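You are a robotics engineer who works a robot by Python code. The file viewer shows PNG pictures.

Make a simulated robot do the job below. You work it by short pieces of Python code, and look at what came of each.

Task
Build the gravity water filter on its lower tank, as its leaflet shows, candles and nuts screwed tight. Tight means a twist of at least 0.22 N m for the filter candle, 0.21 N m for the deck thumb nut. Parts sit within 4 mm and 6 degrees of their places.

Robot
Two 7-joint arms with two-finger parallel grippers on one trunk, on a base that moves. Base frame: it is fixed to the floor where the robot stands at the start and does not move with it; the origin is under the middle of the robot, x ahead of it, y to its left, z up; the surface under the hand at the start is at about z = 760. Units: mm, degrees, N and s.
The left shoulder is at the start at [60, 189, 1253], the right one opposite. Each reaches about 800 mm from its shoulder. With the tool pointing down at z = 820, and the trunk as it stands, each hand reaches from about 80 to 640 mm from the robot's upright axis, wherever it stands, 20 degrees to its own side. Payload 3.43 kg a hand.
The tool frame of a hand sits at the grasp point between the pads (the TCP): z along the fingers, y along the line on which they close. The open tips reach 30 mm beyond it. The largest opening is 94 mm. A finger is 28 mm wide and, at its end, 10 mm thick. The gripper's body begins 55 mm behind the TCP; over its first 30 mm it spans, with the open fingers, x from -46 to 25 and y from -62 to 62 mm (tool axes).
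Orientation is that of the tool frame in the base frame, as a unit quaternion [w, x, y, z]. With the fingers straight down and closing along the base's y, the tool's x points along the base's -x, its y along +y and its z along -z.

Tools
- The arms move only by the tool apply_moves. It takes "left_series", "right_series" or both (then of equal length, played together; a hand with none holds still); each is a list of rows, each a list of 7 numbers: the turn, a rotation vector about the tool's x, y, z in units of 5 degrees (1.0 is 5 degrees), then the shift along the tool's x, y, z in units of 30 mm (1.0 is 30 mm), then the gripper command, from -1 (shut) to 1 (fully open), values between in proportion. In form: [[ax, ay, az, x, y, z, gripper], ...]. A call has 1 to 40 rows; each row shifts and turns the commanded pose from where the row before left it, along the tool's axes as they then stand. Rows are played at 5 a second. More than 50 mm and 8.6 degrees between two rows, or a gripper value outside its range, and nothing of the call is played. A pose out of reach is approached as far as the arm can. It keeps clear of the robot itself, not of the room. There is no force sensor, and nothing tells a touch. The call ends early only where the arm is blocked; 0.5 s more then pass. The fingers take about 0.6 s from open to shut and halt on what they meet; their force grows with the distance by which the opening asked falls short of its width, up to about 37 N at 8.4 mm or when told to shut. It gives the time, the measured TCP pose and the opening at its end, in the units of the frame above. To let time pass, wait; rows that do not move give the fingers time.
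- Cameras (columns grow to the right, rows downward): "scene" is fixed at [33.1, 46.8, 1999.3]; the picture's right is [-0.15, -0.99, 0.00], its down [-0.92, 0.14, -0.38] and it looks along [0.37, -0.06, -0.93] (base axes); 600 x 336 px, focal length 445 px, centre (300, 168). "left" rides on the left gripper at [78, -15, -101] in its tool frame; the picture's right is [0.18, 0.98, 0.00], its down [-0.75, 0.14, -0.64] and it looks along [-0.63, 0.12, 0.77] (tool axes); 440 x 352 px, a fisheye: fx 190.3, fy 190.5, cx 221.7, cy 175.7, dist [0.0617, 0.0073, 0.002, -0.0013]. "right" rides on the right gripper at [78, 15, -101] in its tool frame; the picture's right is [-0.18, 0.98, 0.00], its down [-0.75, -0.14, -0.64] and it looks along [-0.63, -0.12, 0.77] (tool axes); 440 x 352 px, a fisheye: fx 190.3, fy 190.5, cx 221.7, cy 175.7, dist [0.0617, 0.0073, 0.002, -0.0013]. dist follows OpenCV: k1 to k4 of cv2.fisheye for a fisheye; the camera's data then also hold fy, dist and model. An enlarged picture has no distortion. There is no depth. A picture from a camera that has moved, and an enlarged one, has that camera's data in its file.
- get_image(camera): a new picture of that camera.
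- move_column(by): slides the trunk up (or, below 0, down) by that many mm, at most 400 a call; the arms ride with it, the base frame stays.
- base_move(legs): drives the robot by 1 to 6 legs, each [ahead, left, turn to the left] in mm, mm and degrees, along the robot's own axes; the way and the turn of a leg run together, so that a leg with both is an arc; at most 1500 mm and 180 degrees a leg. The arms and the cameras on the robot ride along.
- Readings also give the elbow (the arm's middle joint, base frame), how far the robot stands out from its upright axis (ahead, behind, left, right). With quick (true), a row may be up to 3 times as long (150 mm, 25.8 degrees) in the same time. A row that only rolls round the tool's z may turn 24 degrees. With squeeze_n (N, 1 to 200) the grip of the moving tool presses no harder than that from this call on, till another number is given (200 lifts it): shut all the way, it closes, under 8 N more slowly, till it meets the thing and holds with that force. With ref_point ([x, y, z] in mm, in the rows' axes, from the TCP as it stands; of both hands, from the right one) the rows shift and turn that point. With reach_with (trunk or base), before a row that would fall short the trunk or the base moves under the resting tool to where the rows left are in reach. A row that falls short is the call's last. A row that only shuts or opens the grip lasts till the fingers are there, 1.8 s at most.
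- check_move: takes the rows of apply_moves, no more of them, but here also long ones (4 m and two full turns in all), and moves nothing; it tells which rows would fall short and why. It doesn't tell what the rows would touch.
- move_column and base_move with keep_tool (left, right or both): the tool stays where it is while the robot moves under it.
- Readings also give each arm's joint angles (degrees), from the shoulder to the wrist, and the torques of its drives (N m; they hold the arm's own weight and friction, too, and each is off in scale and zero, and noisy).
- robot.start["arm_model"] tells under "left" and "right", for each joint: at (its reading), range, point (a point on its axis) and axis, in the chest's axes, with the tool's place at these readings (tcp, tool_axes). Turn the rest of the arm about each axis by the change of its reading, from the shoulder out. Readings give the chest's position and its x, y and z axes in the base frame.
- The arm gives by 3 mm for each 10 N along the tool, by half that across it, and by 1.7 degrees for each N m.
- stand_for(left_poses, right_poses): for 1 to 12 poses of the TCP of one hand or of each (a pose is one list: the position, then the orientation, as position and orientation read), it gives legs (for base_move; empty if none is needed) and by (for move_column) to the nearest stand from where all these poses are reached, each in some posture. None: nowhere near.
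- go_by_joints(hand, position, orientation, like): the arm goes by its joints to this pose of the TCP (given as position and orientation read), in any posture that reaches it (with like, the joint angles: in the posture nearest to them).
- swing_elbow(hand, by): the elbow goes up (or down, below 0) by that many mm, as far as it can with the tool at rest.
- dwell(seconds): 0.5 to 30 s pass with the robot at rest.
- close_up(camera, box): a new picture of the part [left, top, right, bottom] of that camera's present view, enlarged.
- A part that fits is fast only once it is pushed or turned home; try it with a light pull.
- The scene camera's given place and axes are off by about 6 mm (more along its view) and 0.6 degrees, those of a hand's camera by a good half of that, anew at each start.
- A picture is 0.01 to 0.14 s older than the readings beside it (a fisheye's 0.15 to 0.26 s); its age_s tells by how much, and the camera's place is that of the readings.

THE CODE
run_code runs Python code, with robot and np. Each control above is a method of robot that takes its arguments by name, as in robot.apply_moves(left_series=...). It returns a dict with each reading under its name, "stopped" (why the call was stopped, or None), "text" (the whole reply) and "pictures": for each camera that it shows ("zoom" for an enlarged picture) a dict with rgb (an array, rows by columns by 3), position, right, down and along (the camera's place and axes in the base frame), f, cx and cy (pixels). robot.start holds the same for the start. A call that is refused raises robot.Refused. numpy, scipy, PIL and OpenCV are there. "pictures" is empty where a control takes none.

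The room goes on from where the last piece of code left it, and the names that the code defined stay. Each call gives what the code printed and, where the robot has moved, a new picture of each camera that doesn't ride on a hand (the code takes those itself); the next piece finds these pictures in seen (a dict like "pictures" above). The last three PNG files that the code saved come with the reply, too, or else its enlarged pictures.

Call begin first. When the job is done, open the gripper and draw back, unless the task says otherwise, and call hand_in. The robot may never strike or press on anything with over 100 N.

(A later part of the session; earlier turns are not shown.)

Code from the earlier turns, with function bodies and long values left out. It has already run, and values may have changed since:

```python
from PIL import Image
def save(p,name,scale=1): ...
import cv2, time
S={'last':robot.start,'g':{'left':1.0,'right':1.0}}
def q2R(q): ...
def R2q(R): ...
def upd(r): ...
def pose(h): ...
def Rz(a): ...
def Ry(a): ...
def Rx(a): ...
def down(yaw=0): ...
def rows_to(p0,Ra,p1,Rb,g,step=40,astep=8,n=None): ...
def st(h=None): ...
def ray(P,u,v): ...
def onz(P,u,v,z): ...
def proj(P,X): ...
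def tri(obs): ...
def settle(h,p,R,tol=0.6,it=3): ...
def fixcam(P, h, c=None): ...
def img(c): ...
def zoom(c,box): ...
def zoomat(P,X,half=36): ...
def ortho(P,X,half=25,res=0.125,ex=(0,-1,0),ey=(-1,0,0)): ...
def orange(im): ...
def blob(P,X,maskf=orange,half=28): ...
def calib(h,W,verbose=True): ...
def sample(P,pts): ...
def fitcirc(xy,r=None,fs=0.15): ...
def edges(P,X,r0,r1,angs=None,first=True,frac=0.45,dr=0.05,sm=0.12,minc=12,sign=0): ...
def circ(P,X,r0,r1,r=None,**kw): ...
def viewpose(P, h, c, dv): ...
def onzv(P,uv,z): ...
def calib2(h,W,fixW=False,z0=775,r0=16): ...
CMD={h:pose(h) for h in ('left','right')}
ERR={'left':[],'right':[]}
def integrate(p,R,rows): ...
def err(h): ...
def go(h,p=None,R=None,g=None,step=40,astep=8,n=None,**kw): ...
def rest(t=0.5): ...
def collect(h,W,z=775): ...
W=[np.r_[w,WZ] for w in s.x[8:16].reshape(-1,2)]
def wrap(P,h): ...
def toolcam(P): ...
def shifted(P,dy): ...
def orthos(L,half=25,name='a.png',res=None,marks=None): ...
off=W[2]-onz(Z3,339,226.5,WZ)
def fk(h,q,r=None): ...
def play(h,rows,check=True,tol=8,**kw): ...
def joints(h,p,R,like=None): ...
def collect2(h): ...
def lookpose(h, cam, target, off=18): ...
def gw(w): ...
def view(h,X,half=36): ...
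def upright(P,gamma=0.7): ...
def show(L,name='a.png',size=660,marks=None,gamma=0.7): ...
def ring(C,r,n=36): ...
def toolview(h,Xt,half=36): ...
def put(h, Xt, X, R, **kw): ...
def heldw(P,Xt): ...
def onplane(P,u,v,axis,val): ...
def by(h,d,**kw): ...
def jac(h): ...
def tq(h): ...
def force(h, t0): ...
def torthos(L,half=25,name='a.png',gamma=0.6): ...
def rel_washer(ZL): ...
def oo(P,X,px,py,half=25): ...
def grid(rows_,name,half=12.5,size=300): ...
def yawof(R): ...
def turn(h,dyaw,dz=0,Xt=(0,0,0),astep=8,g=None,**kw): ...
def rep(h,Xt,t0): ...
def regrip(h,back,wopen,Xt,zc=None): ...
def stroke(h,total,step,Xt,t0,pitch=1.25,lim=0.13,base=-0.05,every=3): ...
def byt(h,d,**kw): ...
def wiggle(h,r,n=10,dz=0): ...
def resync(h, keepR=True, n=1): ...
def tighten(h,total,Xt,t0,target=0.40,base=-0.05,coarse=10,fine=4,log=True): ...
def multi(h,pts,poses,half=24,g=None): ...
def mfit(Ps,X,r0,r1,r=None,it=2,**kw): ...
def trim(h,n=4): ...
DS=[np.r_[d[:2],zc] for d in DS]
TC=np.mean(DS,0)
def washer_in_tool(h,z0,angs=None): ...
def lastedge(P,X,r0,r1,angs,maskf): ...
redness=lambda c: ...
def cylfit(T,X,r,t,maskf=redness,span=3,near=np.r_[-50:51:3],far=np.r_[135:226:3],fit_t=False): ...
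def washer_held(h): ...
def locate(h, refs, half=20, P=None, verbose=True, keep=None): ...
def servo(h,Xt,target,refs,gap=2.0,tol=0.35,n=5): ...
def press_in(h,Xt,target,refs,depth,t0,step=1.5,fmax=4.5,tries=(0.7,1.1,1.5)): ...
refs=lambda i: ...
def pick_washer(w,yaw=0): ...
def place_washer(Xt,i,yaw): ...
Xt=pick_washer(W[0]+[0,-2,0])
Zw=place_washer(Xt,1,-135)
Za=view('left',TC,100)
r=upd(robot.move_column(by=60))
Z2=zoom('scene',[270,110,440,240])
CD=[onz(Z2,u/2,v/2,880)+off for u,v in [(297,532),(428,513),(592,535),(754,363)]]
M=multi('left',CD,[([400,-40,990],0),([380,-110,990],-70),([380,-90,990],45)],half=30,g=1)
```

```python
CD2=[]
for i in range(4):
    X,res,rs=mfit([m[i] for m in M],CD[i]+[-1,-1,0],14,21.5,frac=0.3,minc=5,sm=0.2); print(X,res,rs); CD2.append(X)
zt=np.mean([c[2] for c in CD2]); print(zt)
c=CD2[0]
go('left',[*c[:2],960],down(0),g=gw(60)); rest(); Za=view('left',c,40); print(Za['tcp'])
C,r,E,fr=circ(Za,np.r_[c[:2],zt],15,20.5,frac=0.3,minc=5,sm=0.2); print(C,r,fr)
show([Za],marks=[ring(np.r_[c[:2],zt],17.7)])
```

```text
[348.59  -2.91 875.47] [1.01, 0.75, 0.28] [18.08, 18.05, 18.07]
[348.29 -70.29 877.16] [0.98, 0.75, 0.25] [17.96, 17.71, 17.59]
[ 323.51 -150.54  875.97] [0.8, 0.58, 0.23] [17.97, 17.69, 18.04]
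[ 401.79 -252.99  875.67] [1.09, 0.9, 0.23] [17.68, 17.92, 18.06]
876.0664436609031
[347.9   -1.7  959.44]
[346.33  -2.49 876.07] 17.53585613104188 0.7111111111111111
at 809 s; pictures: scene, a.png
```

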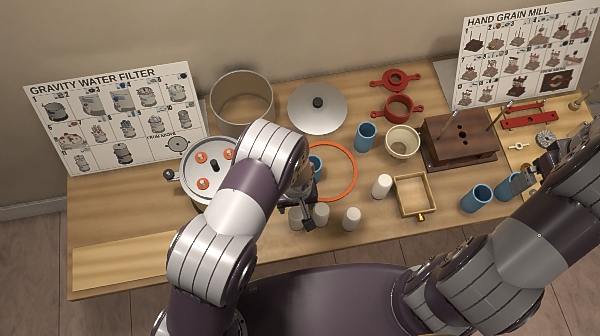

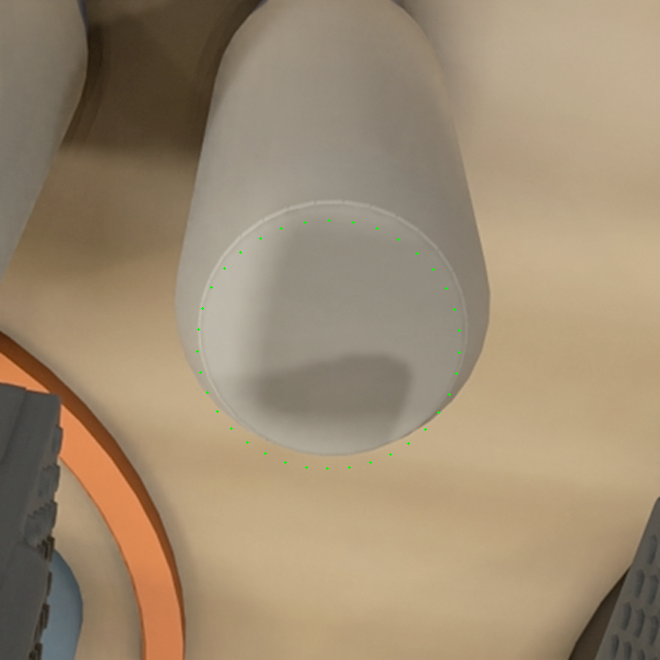

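```python
Ms=[]
for yaw in (0,90,-90):
    go('left',[*c[:2],945],down(yaw)); rest(); Ms.append(view('left',c,40))
X,res,rs=mfit(Ms,[347.5,-2.5,874],15,20.5,frac=0.3,minc=5,sm=0.2,it=3); print(X,res,rs)
orthos([(Z,X) for Z in Ms],half=25,name='a.png')
go('left',R=down(0))
```

```text
[348.9   -2.86 875.55] [0.24, 0.24] [17.95, 18.14]
at 821 s; pictures: scene, a.png
```

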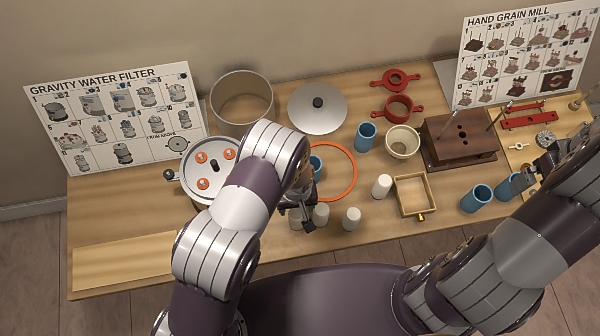

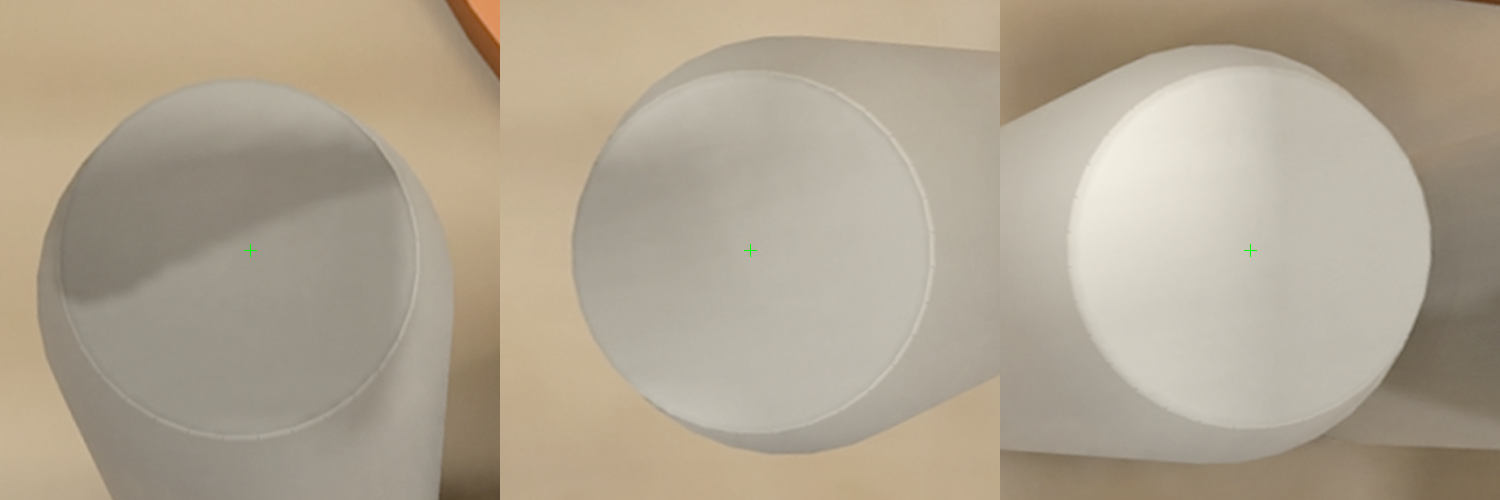

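```python
ZT=875.6; CD2[0]=np.array([348.6,-2.6,ZT])
def candle_top(h,z0):
    T=toolcam(toolview(h,[0,0,z0],60)); X=np.array([0,0,z0],float)
    C,r,E,fr=circ(T,X,14,22,frac=0.3,minc=3,sm=0.2,angs=np.r_[-60:61:3,120:241:3]); C,r,E,fr=circ(T,C,r-1.5,r+1.5,frac=0.5,minc=3,sm=0.15,angs=np.r_[-60:61:3,120:241:3])
    return C,r,fr,T
c=CD2[0]
go('left',[*c[:2],925],down(90),g=gw(58)); go('left',[*c[:2],865],step=15); rest()
C,r,fr,T=candle_top('left',-10.6); print(C,r,fr,err('left'))
show([T],size=880,marks=[ring(C,r)])
```

```text
[  0.66  -0.92 -10.6 ] 17.914793841348413 1.0 [-0.8   0.1   0.5   0.24 -0.08 -0.16]
at 826 s; pictures: scene, a.png
```

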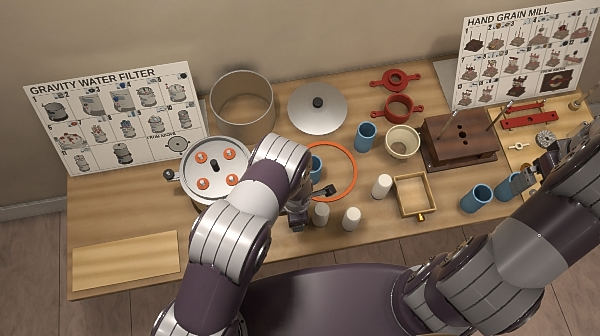

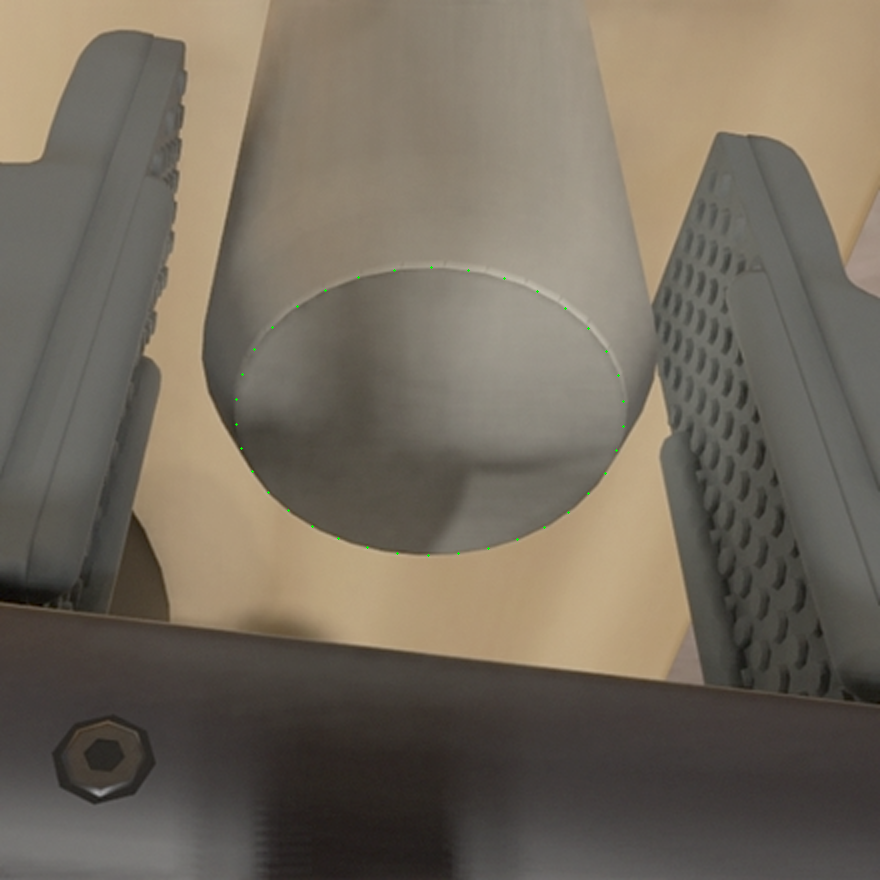

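```python
byt('left',[0.4,-0.9,0]); rest()
B0=toolcam(toolview('left',[15,0,100],30)); C0=candle_top('left',-10.2)[:3]
go('left',g=-1,squeeze_n=200); rest(); st('left')
by('left',[0,0,30],step=10); rest(); st('left')
B1=toolcam(toolview('left',[15,0,100],30)); C1=candle_top('left',-10.2)[:3]; print(C0,C1)
torthos([(B0,[10,0,106]),(B1,[10,0,106])],half=30)
```

```text
left t 828.6 p [349.2  -1.3 864.1] yaw 89.7 z [0.003, -0.0, -1.0] w 43.1 j [-33.3, 57.9, 42.3, 74.4, 0.2, 5.2, 122.9] tq [0.08, -16.15, -4.84, -1.71, -0.03, 0.04, 0.0] stop None
left t 830.2 p [349.8  -3.  892.3] yaw 89.8 z [0.003, -0.0, -1.0] w 43.1 j [-33.4, 51.7, 42.8, 79.1, -0.2, 6.3, 123.3] tq [-0.04, -16.42, -5.29, -1.9, 0.01, -0.04, -0.05] stop None
(array([ -0.39,   0.17, -10.2 ]), np.float64(17.942395304053974), np.float64(0.9878048780487805)) (array([ -1.08,   0.05, -10.2 ]), np.float64(18.125351203575004), np.float64(0.975609756097561))
at 830 s; pictures: scene, a.png
```

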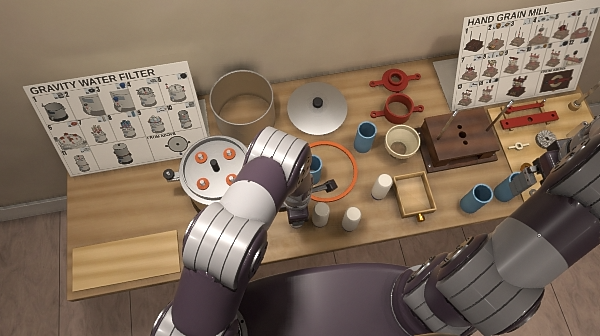

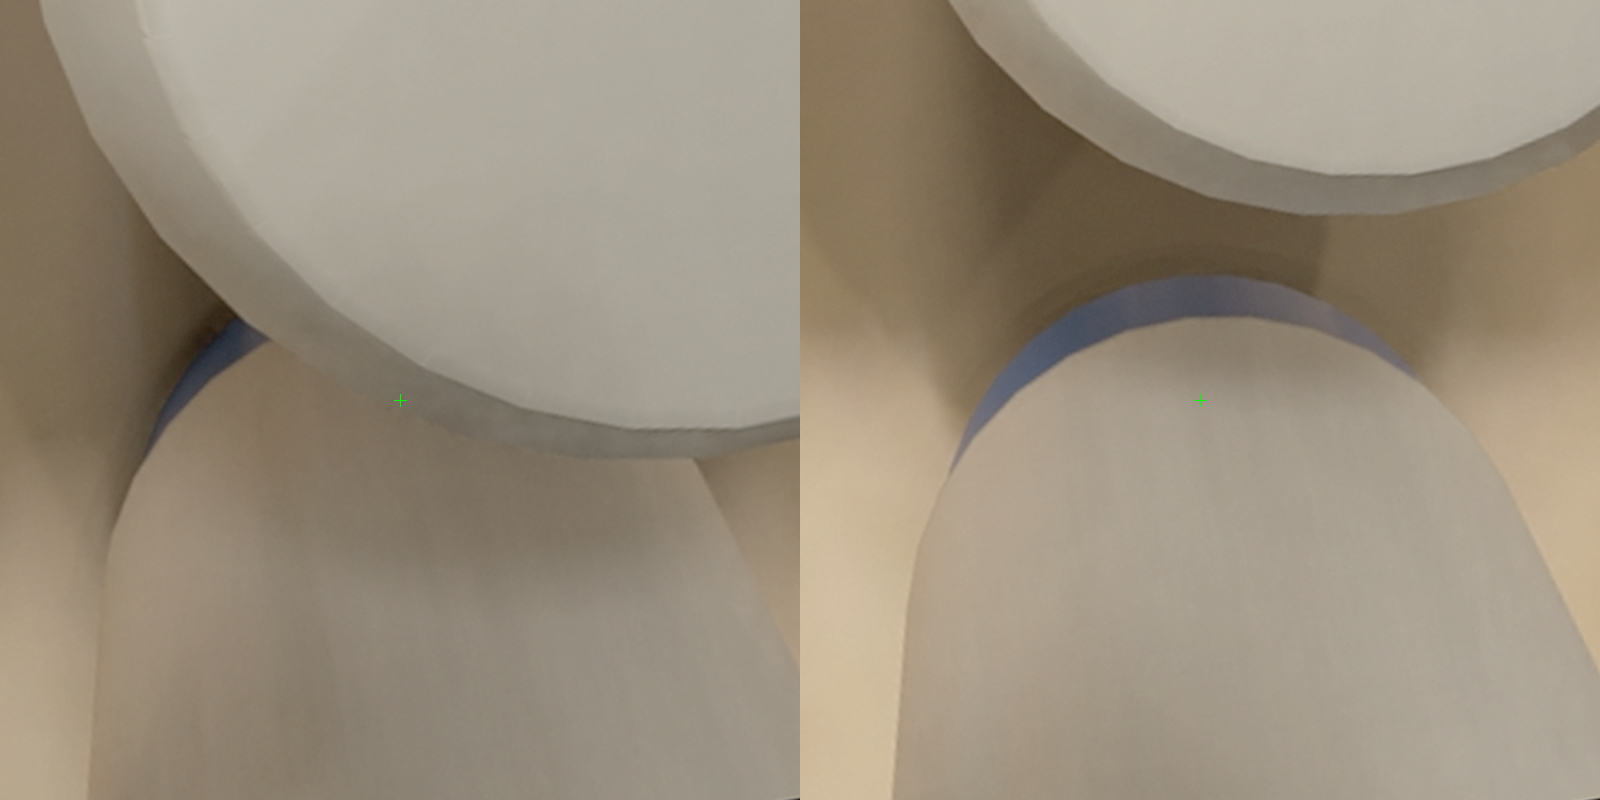

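```python
cb=lastedge(B1,[0,0,106],17,23,np.r_[-55:35:3],lambda c:(c[...,2]-c[...,0])/(c.sum(-1)+30)); print(fitcirc(onzv(B1,cb,106)[:,:2])[0],fitcirc(onzv(B1,cb,106)[:,:2],20)[0])
HC=np.array([-0.5,0.6,105.8])
go('left',[349,-3,1110],step=25); go('left',[*DS[3][:2],1110],down(0),step=25)
put('left',HC,DS[3]+[0,0,8],down(0),step=12); rest(); st('left')
p,R=lookpose('right',[483,-170,1060],[483,187,945],off=36); print(p)
go('right',[420,-250,1150],down(60)); go('right',p,R,g=1); rest(); st('right')
def vortho(P,X,half=35,res=0.1,axis='y'):
    ex=(1,0,0) if axis=='y' else (0,-1,0)
    im,_=ortho(P,X,half,res,ex=ex,ey=(0,0,-1)); im=np.ascontiguousarray((255*(im/255.)**0.7).astype('uint8')); n=im.shape[0]
    for y in range(0,n,12): cv2.line(im,(n//2,y),(n//2,y+2),(0,255,0),1)
    cv2.line(im,(n//2-6,n//2),(n//2+6,n//2),(0,255,0),1); return im
ZR=view('right',DS[3]+[0,0,5],20); ZL=view('left',DS[3]+[-15,0,0],30)
im2,_=ortho(ZL,DS[3]+[0,0,8],35,0.1)
Image.fromarray(np.hstack([vortho(ZR,DS[3]),im2])).save('a.png')
K=[];Q=locate('left',refs(3),keep=K); print(Q['n'],Q['dl'],heldw(Q,HC)-DS[3]); save(Q,'b.png',2)
```

```text
[-0.62  0.55 20.02] [-0.6   0.55 20.02]
left t 837.9 p [ 520.   222.2 1055.9] yaw 0.1 z [0.004, -0.004, -1.0] w 43.1 j [4.4, 42.2, 26.3, 74.2, 0.4, 37.0, -4.7] tq [0.01, -18.72, -7.4, -4.34, 0.02, 0.01, -0.05] stop None
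[ 496.2   -47.5  1026.26]
right t 843.1 p [ 496.3  -46.5 1027.6] yaw 89.9 z [0.0, 0.587, -0.81] w 93.5 j [-2.8, 37.9, 52.5, 56.1, 54.4, 46.3, -130.5] tq [-0.01, -14.28, -9.13, -4.51, 0.35, 0.46, -0.07] stop None
   ref [446. 224.] [0.23 1.04] 4.93 52 True
   ref [446. 150.] [0.3  1.07] 4.94 90 True
   ref [519. 150.] [0.32 1.03] 4.93 90 True
3 [-0.25 -1.03 -0.05] [ 0.42 -0.33  6.32]
at 843 s; pictures: scene, a.png, b.png
```

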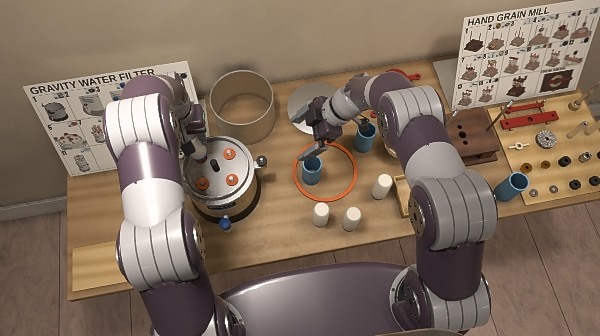

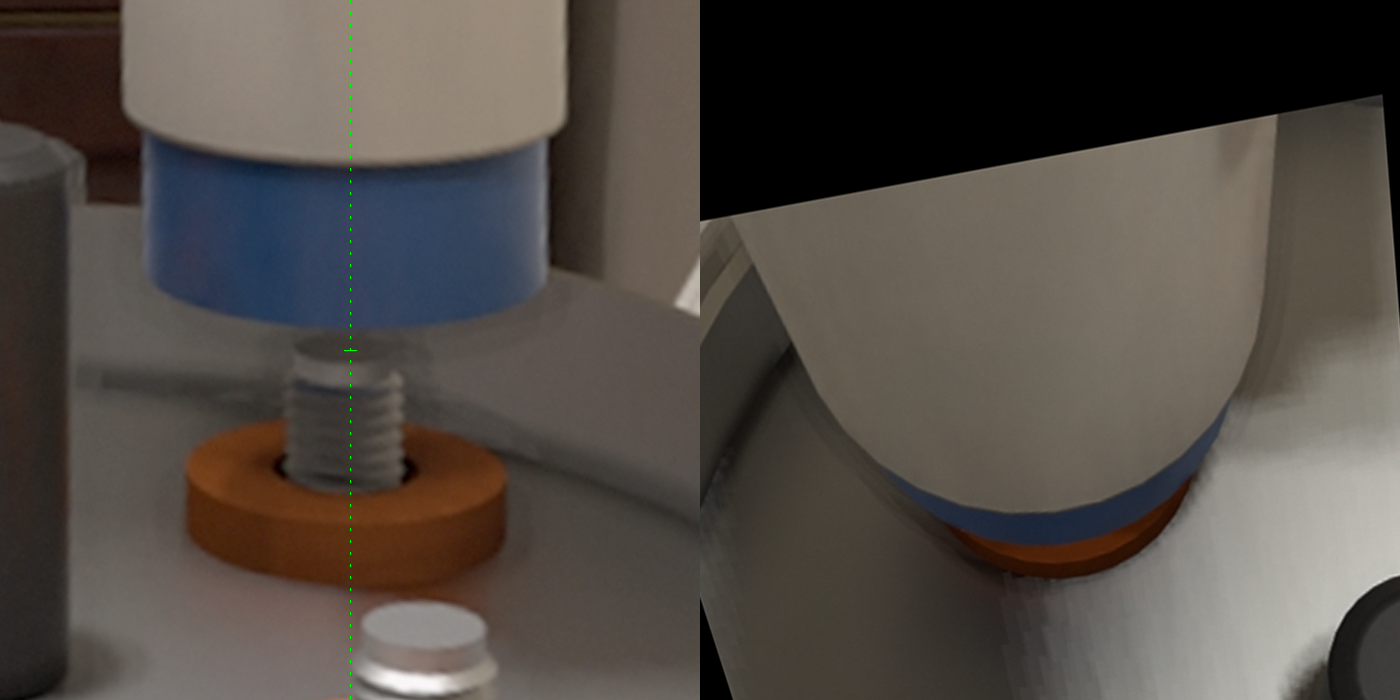

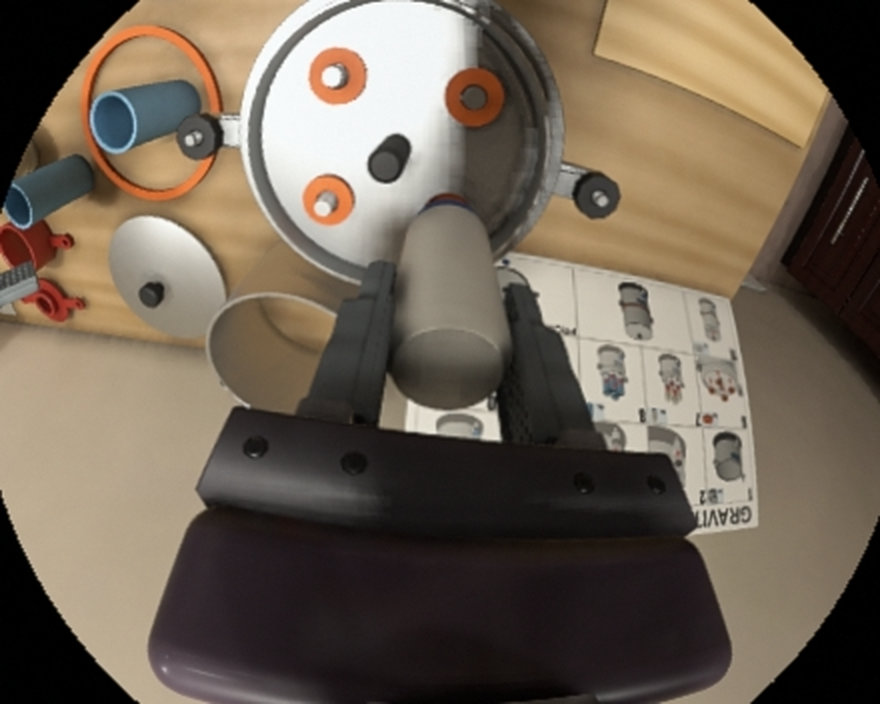

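```python
servo('left',HC,DS[3],refs(3),gap=1.0,tol=0.45); t0=tq('left')
def press_to(h,Xt,target,refs,t0,n=12,step=1.2,fmax=5):
    for i in range(n):
        by(h,[0,0,-step]); rest(); Q=locate(h,refs,verbose=False); d=heldw(Q,Xt)-target; F=force(h,t0); print('  in',Q['n'],d,'F',F)
        if F[2]>fmax: break
    return d
d=press_to('left',HC,DS[3],refs(3),t0)
ZR=view('right',DS[3]+[0,0,5],20); Image.fromarray(vortho(ZR,DS[3])).save('a.png')
```

```text
servo 3 [ 0.43 -0.33  5.31]
  servo 3 [ 0.66 -0.52  0.85]
  servo 3 [0.49 0.07 0.46]
  servo 3 [-0.38 -0.11  0.69]
  in 3 [-0.63 -0.75 -0.04] F [-0.5   0.08  0.63]
  in 3 [-0.34 -1.22 -1.02] F [-0.1   0.11 -0.04]
  in 3 [ 0.01 -0.61 -1.84] F [-0.13  0.18  0.19]
  in 3 [-0.65 -0.29 -3.3 ] F [1.2  0.58 0.48]
  in 3 [-0.33 -0.37 -5.07] F [0.22 0.18 0.18]
  in 3 [-0.06  0.01 -6.38] F [-0.02  0.15  0.11]
  in 3 [ 0.13 -0.03 -6.98] F [-0.27  0.15  0.38]
  in 3 [ 0.89 -0.02 -8.59] F [ 3.71  1.03 -0.16]
  in 3 [ 0.85 -0.   -8.58] F [3.29 0.6  3.51]
  in 3 [ 0.91 -0.02 -8.56] F [0.09 0.91 6.73]
at 856 s; pictures: scene, a.png
```

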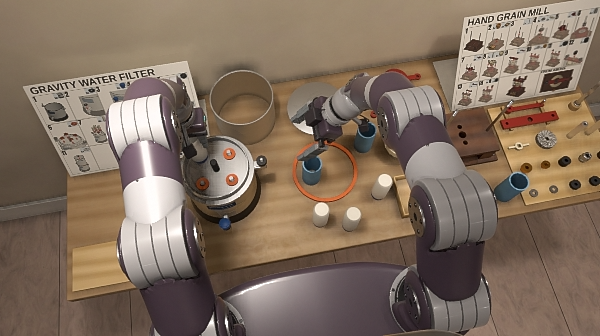

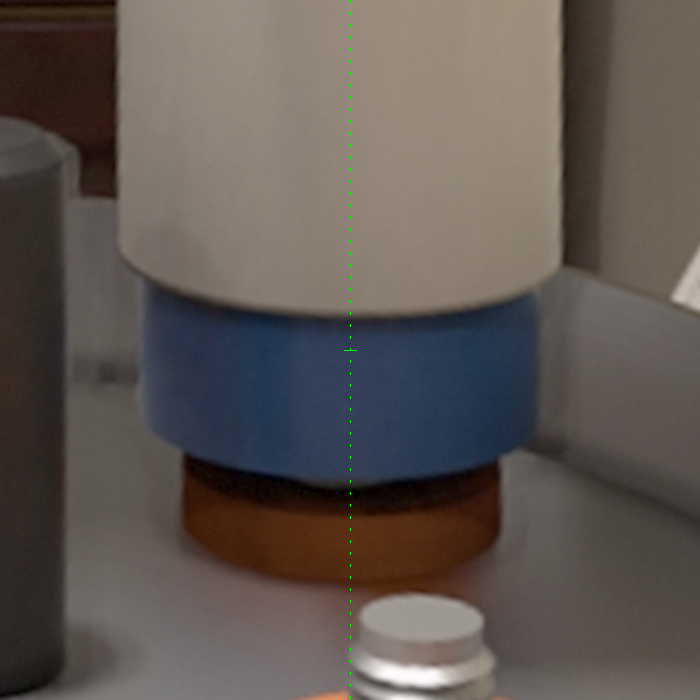

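```python
def screw(h,total,Xt,step=20,pitch=1.5,lim=0.17,base=-0.05):
    done=0; hist=[]
    while done<total-1e-6:
        s_=min(step,total-done); turn(h,-s_,-pitch*s_/360,Xt,check=False); done+=s_
        q=-(tq(h)[6]-base); hist.append((round(float(q),2),round(float(err(h)[2]),1)))
        if q>lim: break
    print('  screw',done,hist); return done
def gap_view(i):
    ZR=view('right',DS[i]+[0,0,5],20); return vortho(ZR,DS[i],half=30,res=0.1)
by('left',[0.3,0,0.8]); G=[gap_view(3)]
screw('left',155,HC); rest(); Q=locate('left',refs(3),verbose=False); rep('left',HC,t0); G.append(gap_view(3))
by('left',[0,0,0.5]); t1=regrip('left',320,55,(0,0,0)); print('err',err('left'))
HC2=np.array([0,0,105.8])
screw('left',320,HC2); rest(); rep('left',HC2,t0); G.append(gap_view(3))
Image.fromarray(np.hstack(G)).save('a.png')
```

```text
screw 155 [(0.09, 1.1), (0.09, 1.1), (0.06, 1.1), (0.07, 1.1), (0.07, 1.0), (0.09, 0.3), (0.08, 0.3), (0.05, 0.3)]
j7 -159.6 cmdz 932.7 [518.58 223.33 933.89] F [ 0.26 -1.23  1.87] tq7 -0.06 yawerr -0.40 w 43.1
err [ 0.37 -0.47  1.18 -0.11  0.01 -0.4 ]
  screw 320 [(0.02, 1.2), (0.01, 1.1), (0.06, 1.1), (0.06, 1.1), (0.01, -1.3), (0.07, -1.3), (0.08, -1.3), (0.07, -1.4), (0.04, -1.4), (0.05, -1.4), (0.03, 0.3), (0.07, 0.4), (0.06, 0.4), (0.08, 0.3), (0.08, 0.3), (0.07, 0.8)]
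j7 -159.9 cmdz 931.9 [518.71 224.15 932.75] F [ 0.05 -3.43 -0.99] tq7 -0.09 yawerr -0.40 w 43.7
at 886 s; pictures: scene, a.png
```

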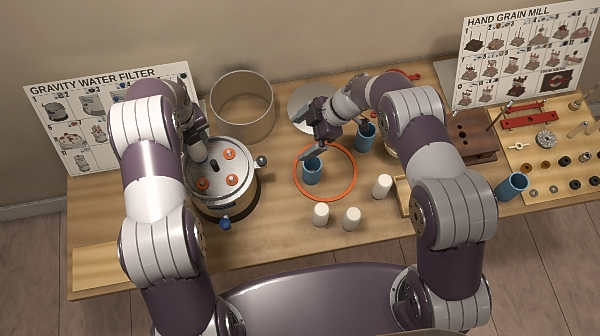

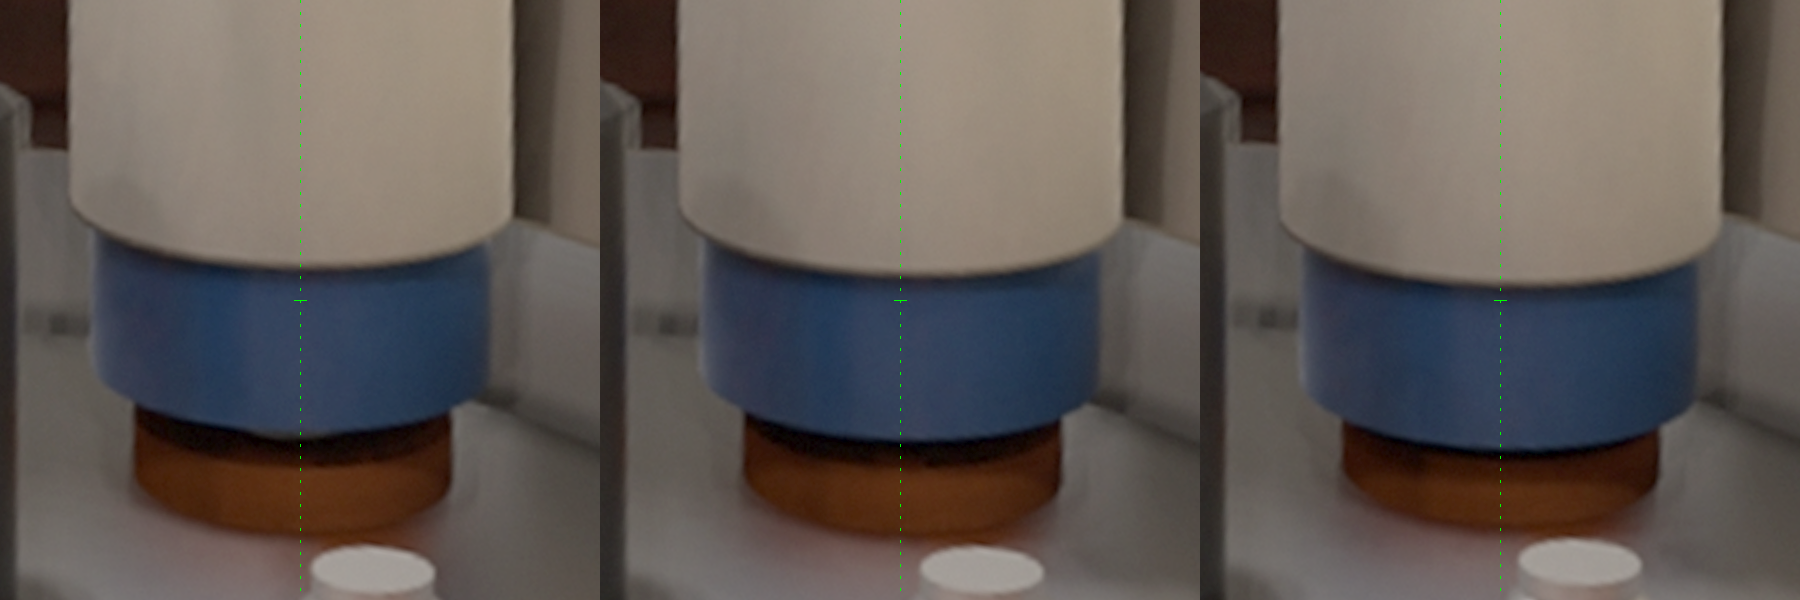

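```python
def finish_candle(h,i,target=0.40):
    for kk in range(4):
        regrip(h,320,55,(0,0,0)); print('  regrip err',err(h))
        d=screw(h,320,HC2,step=12,pitch=1.75,lim=0.17)
        if d<320 or -(tq(h)[6]+0.05)>0.17: break
    left=320-d
    if left<90: regrip(h,160,55,(0,0,0)); left+=160
    ok=tighten(h,left,HC2,None,target=target,coarse=5,fine=3)
    return ok
print(finish_candle('left',3)); G=[gap_view(3)]
Image.fromarray(np.hstack(G)).save('a.png')
```

```text
regrip err [-0.63 -0.87  1.11 -0.24 -0.08 -0.29]
  screw 320 [(0.09, 1.2), (0.06, 1.1), (0.07, 1.2), (0.07, 1.1), (0.09, 1.2), (0.1, 2.0), (0.09, 1.9), (0.06, 2.0), (0.08, 1.9), (0.06, 2.0), (-0.06, 2.0), (0.08, 1.9), (-0.06, 1.7), (-0.01, 1.6), (0.04, 1.7), (0.12, 1.6), (-0.12, 1.7), (-0.17, 1.7), (0.07, 1.8), (-0.16, 1.8), (0.06, 1.7), (-0.16, 1.8), (0.05, 1.8), (-0.14, 1.8), (0.06, 1.0), (-0.06, 1.0), (-0.1, 1.0)]
  regrip err [-0.03 -0.17  3.07  0.13  0.1  -0.17]
  screw 264 [(-0.16, 3.1), (0.05, 3.1), (-0.16, 3.1), (-0.01, 3.1), (0.01, 3.2), (0.05, 3.1), (0.16, 3.2), (-0.2, 3.1), (0.01, 3.2), (-0.06, 3.3), (-0.12, 3.2), (-0.13, 3.3), (-0.1, 2.2), (0.1, 2.3), (0.05, 2.2), (0.04, 2.2), (-0.17, 2.3), (0.09, 2.2), (-0.16, 2.3), (0.14, 2.2), (-0.11, 2.3), (0.22, 2.3)]
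[(5, 0.27, 0.1, 43.0), (8, 0.05, -0.0, 43.0), (13, -0.01, -0.1, 43.0), (18, 0.03, 0.1, 43.0), (23, 0.48, -0.1, 43.0), (26, 0.52, 0.5, 43.0)]
True
at 942 s; pictures: scene, a.png
```

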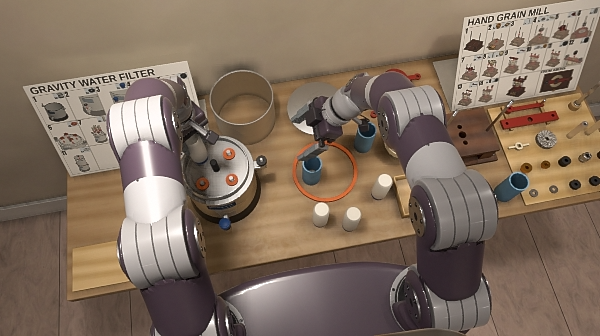

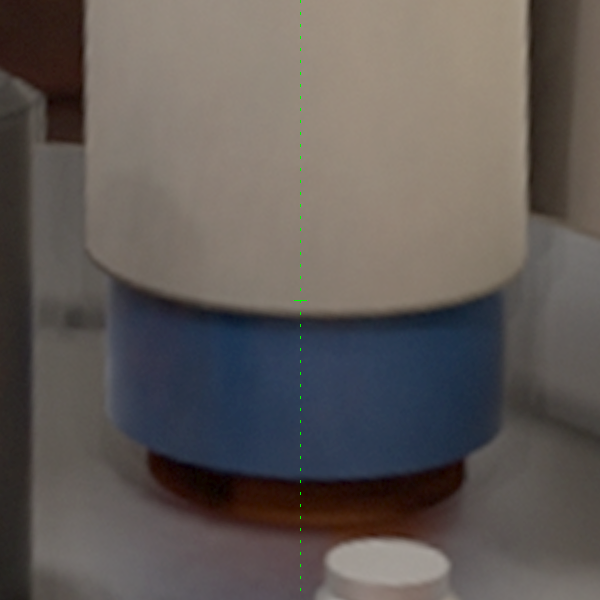

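```python
def hold(h,n=3):
    o=[]
    for j in range(n): rest(); o.append(round(float(-(tq(h)[6]+0.05)),2))
    return o,round(float(err(h)[5]),2),S['last'][h+'_joint angles'][6],force(h,t0)
print(hold('left',5))
for j in range(4):
    turn('left',-3,0,HC2,check=False); q=-(tq('left')[6]+0.05); hh=hold('left'); print(round(q,2),hh)
    if np.mean(hh[0])>0.4: break
```

```text
([0.33, -0.08, -0.05, 0.2, 0.14], -0.2, 30.5, array([ 1.51, -1.46,  5.47]))
0.18 ([0.31, -0.06, -0.06], -0.06, 27.6, array([ 1.78, -1.15,  4.96]))
0.58 ([0.16, 0.02, 0.27], 0.07, 24.7, array([ 2.22, -1.41,  4.74]))
0.6 ([0.12, 0.29, -0.01], -0.12, 21.5, array([ 1.51, -1.19,  5.51]))
0.58 ([0.21, 0.37, 0.24], -0.04, 18.6, array([-0.46, -0.83,  5.38]))
at 953 s; pictures: scene
```

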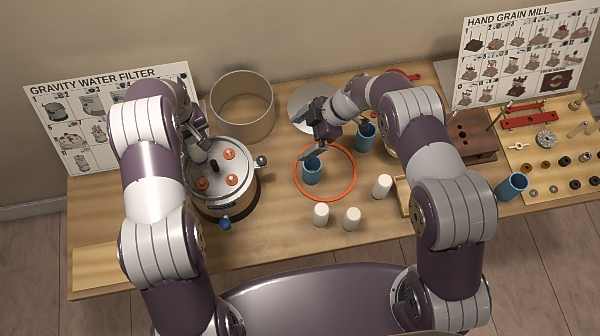

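```python
def rimstrip(h,z0=-10.2):
    C,r,fr,_=candle_top(h,z0); T=toolcam(toolview(h,C+[14,0,0],22))
    a=np.radians(np.arange(-50,50,0.08)); rs=np.arange(r+2,r-1.5,-0.025)
    pts=C+np.stack([np.cos(a)[None]*rs[:,None],np.sin(a)[None]*rs[:,None],0*a[None]*rs[:,None]],-1)
    col,_=sample(T,pts); g=col.mean(-1); g=g-cv2.GaussianBlur(g,(0,0),25); return np.clip(128+g*7,0,255).astype('uint8')
St=[rimstrip('left')]
for j in range(2):
    turn('left',-5,0,HC2,check=False); print(round(-(tq('left')[6]+0.05),2),err('left')[5]); rest(); St.append(rimstrip('left'))
Image.fromarray(np.vstack(St)).save('a.png')
```

```text
0.64 0.8869471623517146
0.67 1.0224964259087175
at 955 s; pictures: scene, a.png
```

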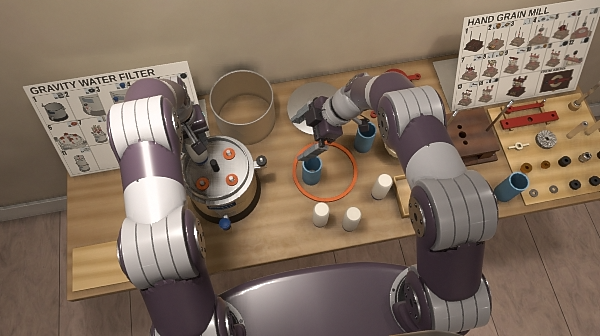

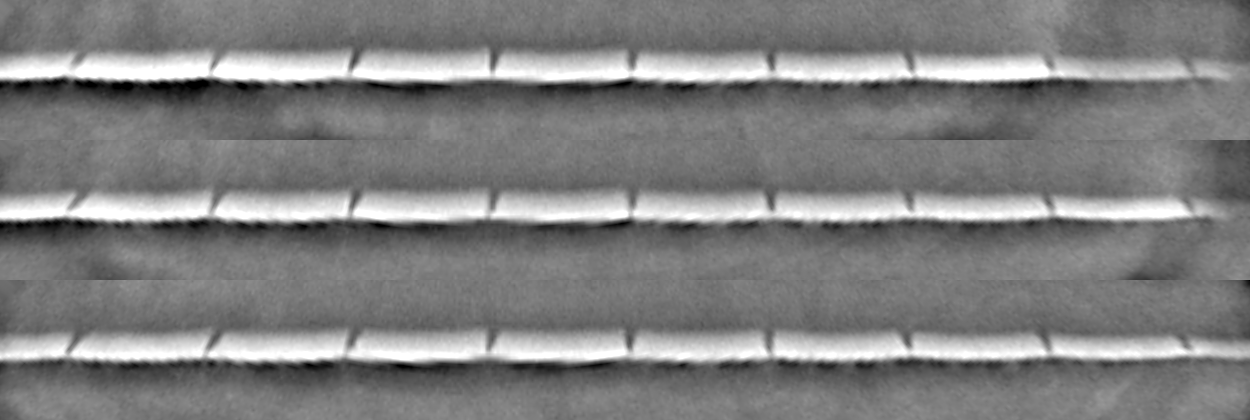

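```python
go('left',g=gw(56)); rest(); by('left',[0,0,60],step=20); rest(); e=err('left'); print(e)
go('left',[*CMD['left'][0][:2],1130],down(0)); rest(); print(err('left'))
CMD['left']=(CMD['left'][0]+[0,0,np.mean(ERR['left'][-2:],0)[2]],Rz(-0.2)@CMD['left'][1])
Z=view('left',[*DS[3][:2],1046],40); C,r,E,fr=circ(Z,[*DS[3][:2],1046],14,22,frac=0.3,minc=3,sm=0.2); print(C,r,fr)
# right hand steps back while the left fetches
RP=CMD['right']; go('right',[480,-260,1100]); st('right')
def pick_candle(c,yaw):
    h='left'
    go(h,[*c[:2],1100],down(yaw),g=gw(58)); go(h,[*c[:2],930],step=30); rest()
    C,r,fr,T=candle_top(h,930-ZT); print('hover',C,r,fr); assert fr>0.5 and np.hypot(*C[:2])<5 and abs(r-18)<0.6
    go(h,[*c[:2],865],step=15); rest(); C,r,fr,T=candle_top(h,-10.6); cam=T['position']; C=cam+(C-cam)*17.97/r; print('around',C,r,fr); assert fr>0.6 and np.hypot(*C[:2])<4
    byt(h,[C[0],C[1],C[2]+10.3]); go(h,g=-1,squeeze_n=200); rest(); by(h,[0,0,150],step=20); rest()
    return candle_held(h)
def candle_held(h):
    C,r,fr,T=candle_top(h,-10.3); cam=T['position']; C=cam+(C-cam)*17.97/r
    zb=C[2]+116.3; B=toolcam(toolview(h,[15,0,100],30))
    cb=lastedge(B,[0,0,zb],16.5,23.5,np.r_[-55:35:3],lambda c:(c[...,2]-c[...,0])/(c.sum(-1)+30)); x,e=fitcirc(onzv(B,cb,zb)[:,:2],20)
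    print('held top',C,fr,'bottom',x[:2],zb,(np.abs(e)<0.25).mean(),'w',S['last'][h+'_gripper_width'])
    return np.r_[x[:2],zb]
go('left',[380,100,1130])
HC=pick_candle(np.r_[CD2[1][:2],ZT],0)
```

```text
[ 1.67  0.93  5.65  0.14 -0.21 -0.26]
[-0.43 -0.37  6.1  -0.11 -0.11 -0.34]
[ 518.15  224.27 1046.  ] 18.208521376466614 0.5333333333333333
Traceback (most recent call last):
  File "code93", line 7, in <module>
    RP=CMD['right']; go('right',[480,-260,1100]); st('right')
                     ~~^^^^^^^^^^^^^^^^^^^^^^^^^
  File "code13", line 25, in go
    return play(h,rows_to(p0,Ra,p,R,g,step,astep,n),**kw)
  File "code20", line 17, in play
    if 'would fall short' in c['text']: raise RuntimeError('not played: '+c['text'])
                                        ^^^^^^^^^^^^^^^^^^^^^^^^^^^^^^^^^^^^^^^^^^^^
RuntimeError: not played: right hand would fall short: row 6 (row 6: joint 6 at its end (1 is at the shoulder); short by 20.0 mm and 0.0 degrees; another posture of the arm reaches the last pose; with reach_with the robot looks for a place from which the rows are in reach)
at 959 s; pictures: scene, 2452_zoom.png
```

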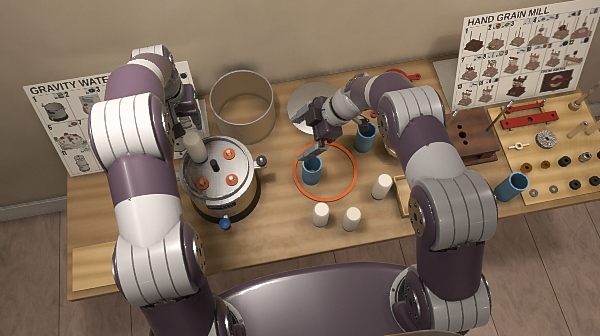

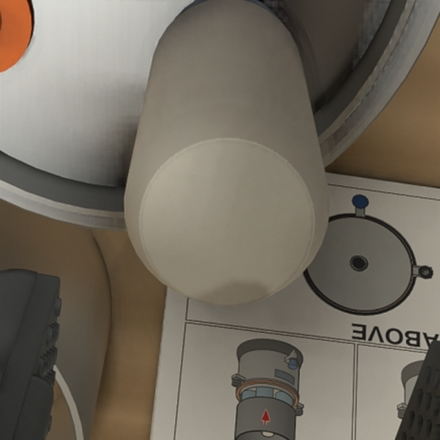

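```python
PARK=lambda:(go('right',[420,-250,1150],down(60)),go('right',[300,-450,1170],down(30)))
WATCH=lambda:(go('right',[420,-250,1150],down(60)),go('right',RP[0],RP[1],g=1),rest())
PARK()
def pick_candle(c,yaw):
    h='left'
    go(h,[*c[:2],1100],down(yaw),g=gw(58)); go(h,[*c[:2],930],step=30); rest()
    C,r,fr,T=candle_top(h,930-ZT); print('hover',C,r,fr); assert fr>0.5 and np.hypot(*C[:2])<5 and abs(r-18)<0.6
    go(h,[*c[:2],865],step=15); rest(); C,r,fr,T=candle_top(h,-10.6); cam=T['position']; C=cam+(C-cam)*17.97/r; print('around',C,r,fr); assert fr>0.6 and np.hypot(*C[:2])<4
    byt(h,[C[0],C[1],C[2]+10.3]); go(h,g=-1,squeeze_n=200); rest(); by(h,[0,0,150],step=20); rest()
    return candle_held(h)
def candle_held(h):
    C,r,fr,T=candle_top(h,-10.3); cam=T['position']; C=cam+(C-cam)*17.97/r
    zb=C[2]+116.3; B=toolcam(toolview(h,[15,0,100],30))
    cb=lastedge(B,[0,0,zb],16.5,23.5,np.r_[-55:35:3],lambda c:(c[...,2]-c[...,0])/(c.sum(-1)+30)); x,e=fitcirc(onzv(B,cb,zb)[:,:2],20)
    print('held top',C,fr,'bottom',x[:2],zb,(np.abs(e)<0.25).mean(),'w',S['last'][h+'_gripper_width'])
    return np.r_[x[:2],zb]
go('left',[380,100,1130]); print(err('left'))
HC=pick_candle(np.r_[CD2[1][:2],ZT],0)
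```

```text
[-0.1  -0.7  -0.3  -0.   -0.23 -0.14]
hover [-1.2  -0.42 54.4 ] 17.869568812117713 0.9146341463414634
around [ -1.43   0.38 -12.48] 18.358505961282503 0.975609756097561
held top [  0.73   0.06 -10.03] 0.926829268292683 bottom [ 0.75 -0.27] 106.27280460028166 1.0 w 43.5
at 976 s; pictures: scene, 2472_zoom.png, 2482_zoom.png, 2484_zoom.png
```

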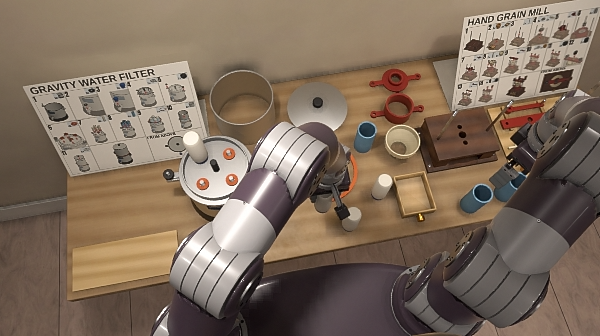

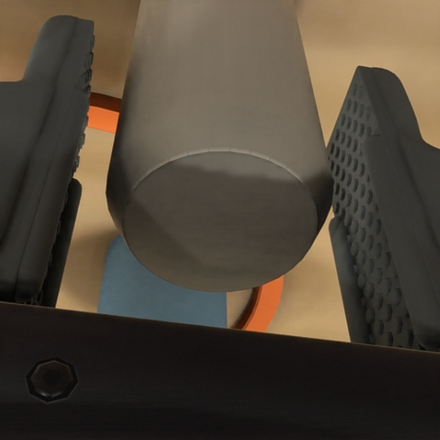

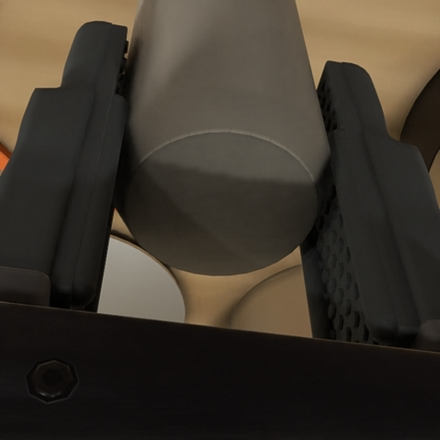

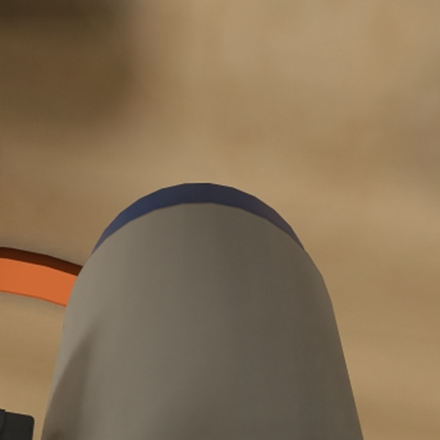

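```python
def hover_candle(i,yaw,via,rf,z=1110):
    h='left'
    go(h,[*CMD[h][0][:2],z],step=30)
    for v in via: go(h,[*v,z],step=30)
    go(h,[*DS[i][:2],z],down(yaw),step=25)
    Xt=candle_held(h)
    put(h,Xt,DS[i]+[0,0,7],down(yaw),step=12); WATCH()
    Q=locate(h,rf); print(Q['n'],heldw(Q,Xt)-DS[i])
    ZR=view('right',DS[i]+[0,0,5],22); Image.fromarray(vortho(ZR,DS[i])).save('a.png'); save(Q,'b.png',2)
    return Xt
rf=[(DS[1],4.95),(DS[2],4.95)]
HC=hover_candle(0,90,[(370,200)],rf)
```

```text
held top [ 0.62  0.1  -9.97] 0.9512195121951219 bottom [ 1.   -0.22] 106.32959248084725 0.9666666666666667 w 43.5
   ref [446. 150.] [-0.66 -0.15] 4.95 90 True
   ref [519. 150.] [-0.54  0.18] 4.94 90 True
2 [2.26 0.78 4.14]
at 988 s; pictures: scene, a.png, b.png
```

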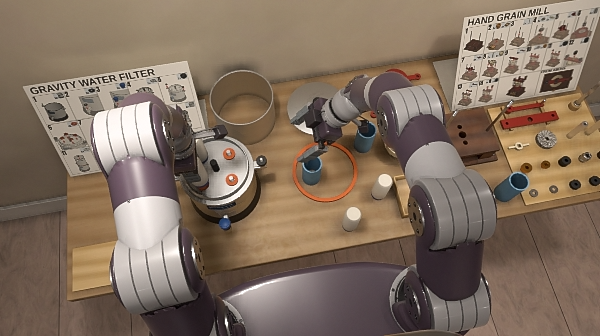

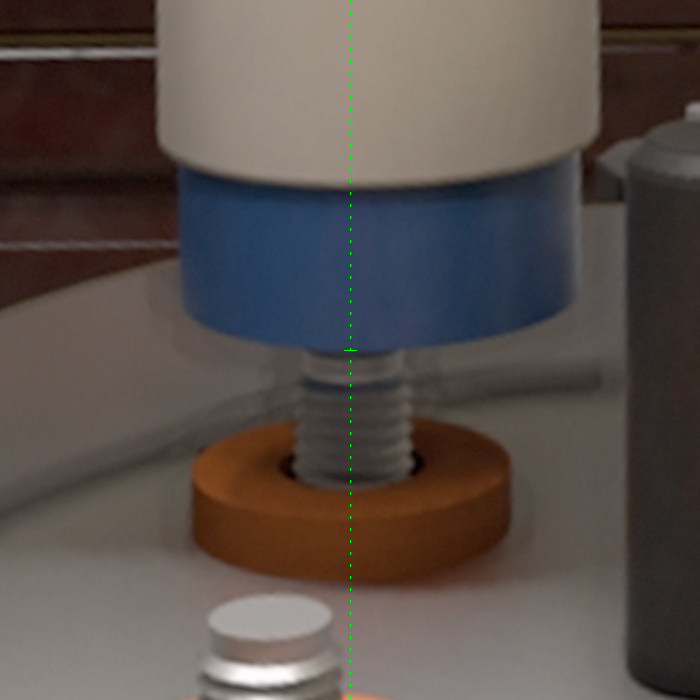

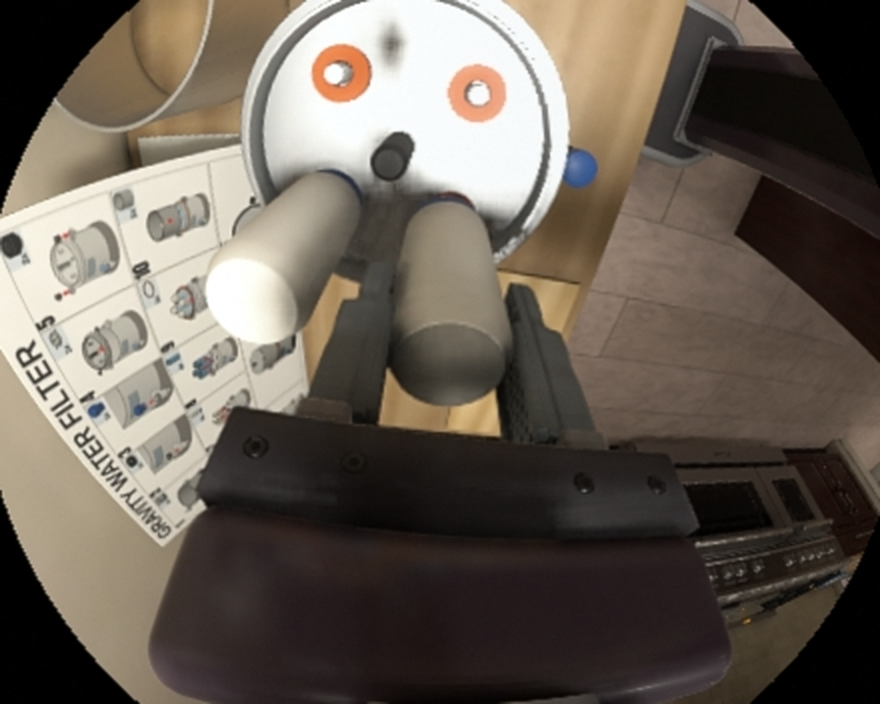

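```python
servo('left',HC,DS[0],rf,gap=1.5,tol=0.45); t0=tq('left')
d=press_to('left',HC,DS[0],rf,t0,n=13)
Image.fromarray(gap_view(0)).save('a.png'); st('left')
```

```text
servo 2 [2.26 0.78 2.64]
  servo 2 [-0.09 -0.53  0.29]
  servo 2 [-0.23 -0.6   0.53]
  servo 2 [-0.06 -0.07 -0.01]
  in 2 [-1.01  0.36  0.04] F [ 0.37  0.17 -0.56]
  in 2 [-0.9   0.89 -0.46] F [ 0.16  0.11 -0.23]
  in 2 [-0.49  1.19 -2.11] F [-0.04  0.29  0.08]
  in 2 [-0.75  1.03 -3.07] F [ 0.06 -0.24  0.77]
  in 2 [-0.55  1.11 -4.57] F [-0.29  0.06  0.44]
  in 2 [-0.25  0.39 -5.53] F [ 0.8   0.17 -1.25]
  in 2 [-0.16  0.32 -6.13] F [ 0.27 -0.18 -0.94]
  in 2 [ 0.22  0.17 -8.27] F [ 1.82 -1.16 -2.88]
  in 2 [ 0.18  0.1  -8.37] F [1.28 0.89 2.98]
  in 2 [ 0.09  0.15 -8.32] F [ 1.05 -0.75  6.47]
left t 1001.3 p [ 445.2  225.1 1042.1] yaw 90.1 z [0.003, 0.003, -1.0] w 43.5 j [5.4, 30.6, 36.6, 88.3, -0.3, 24.3, 84.9] tq [0.33, -12.64, -4.72, -1.98, -0.05, 0.2, -0.05] stop None
at 1001 s; pictures: scene, a.png
```

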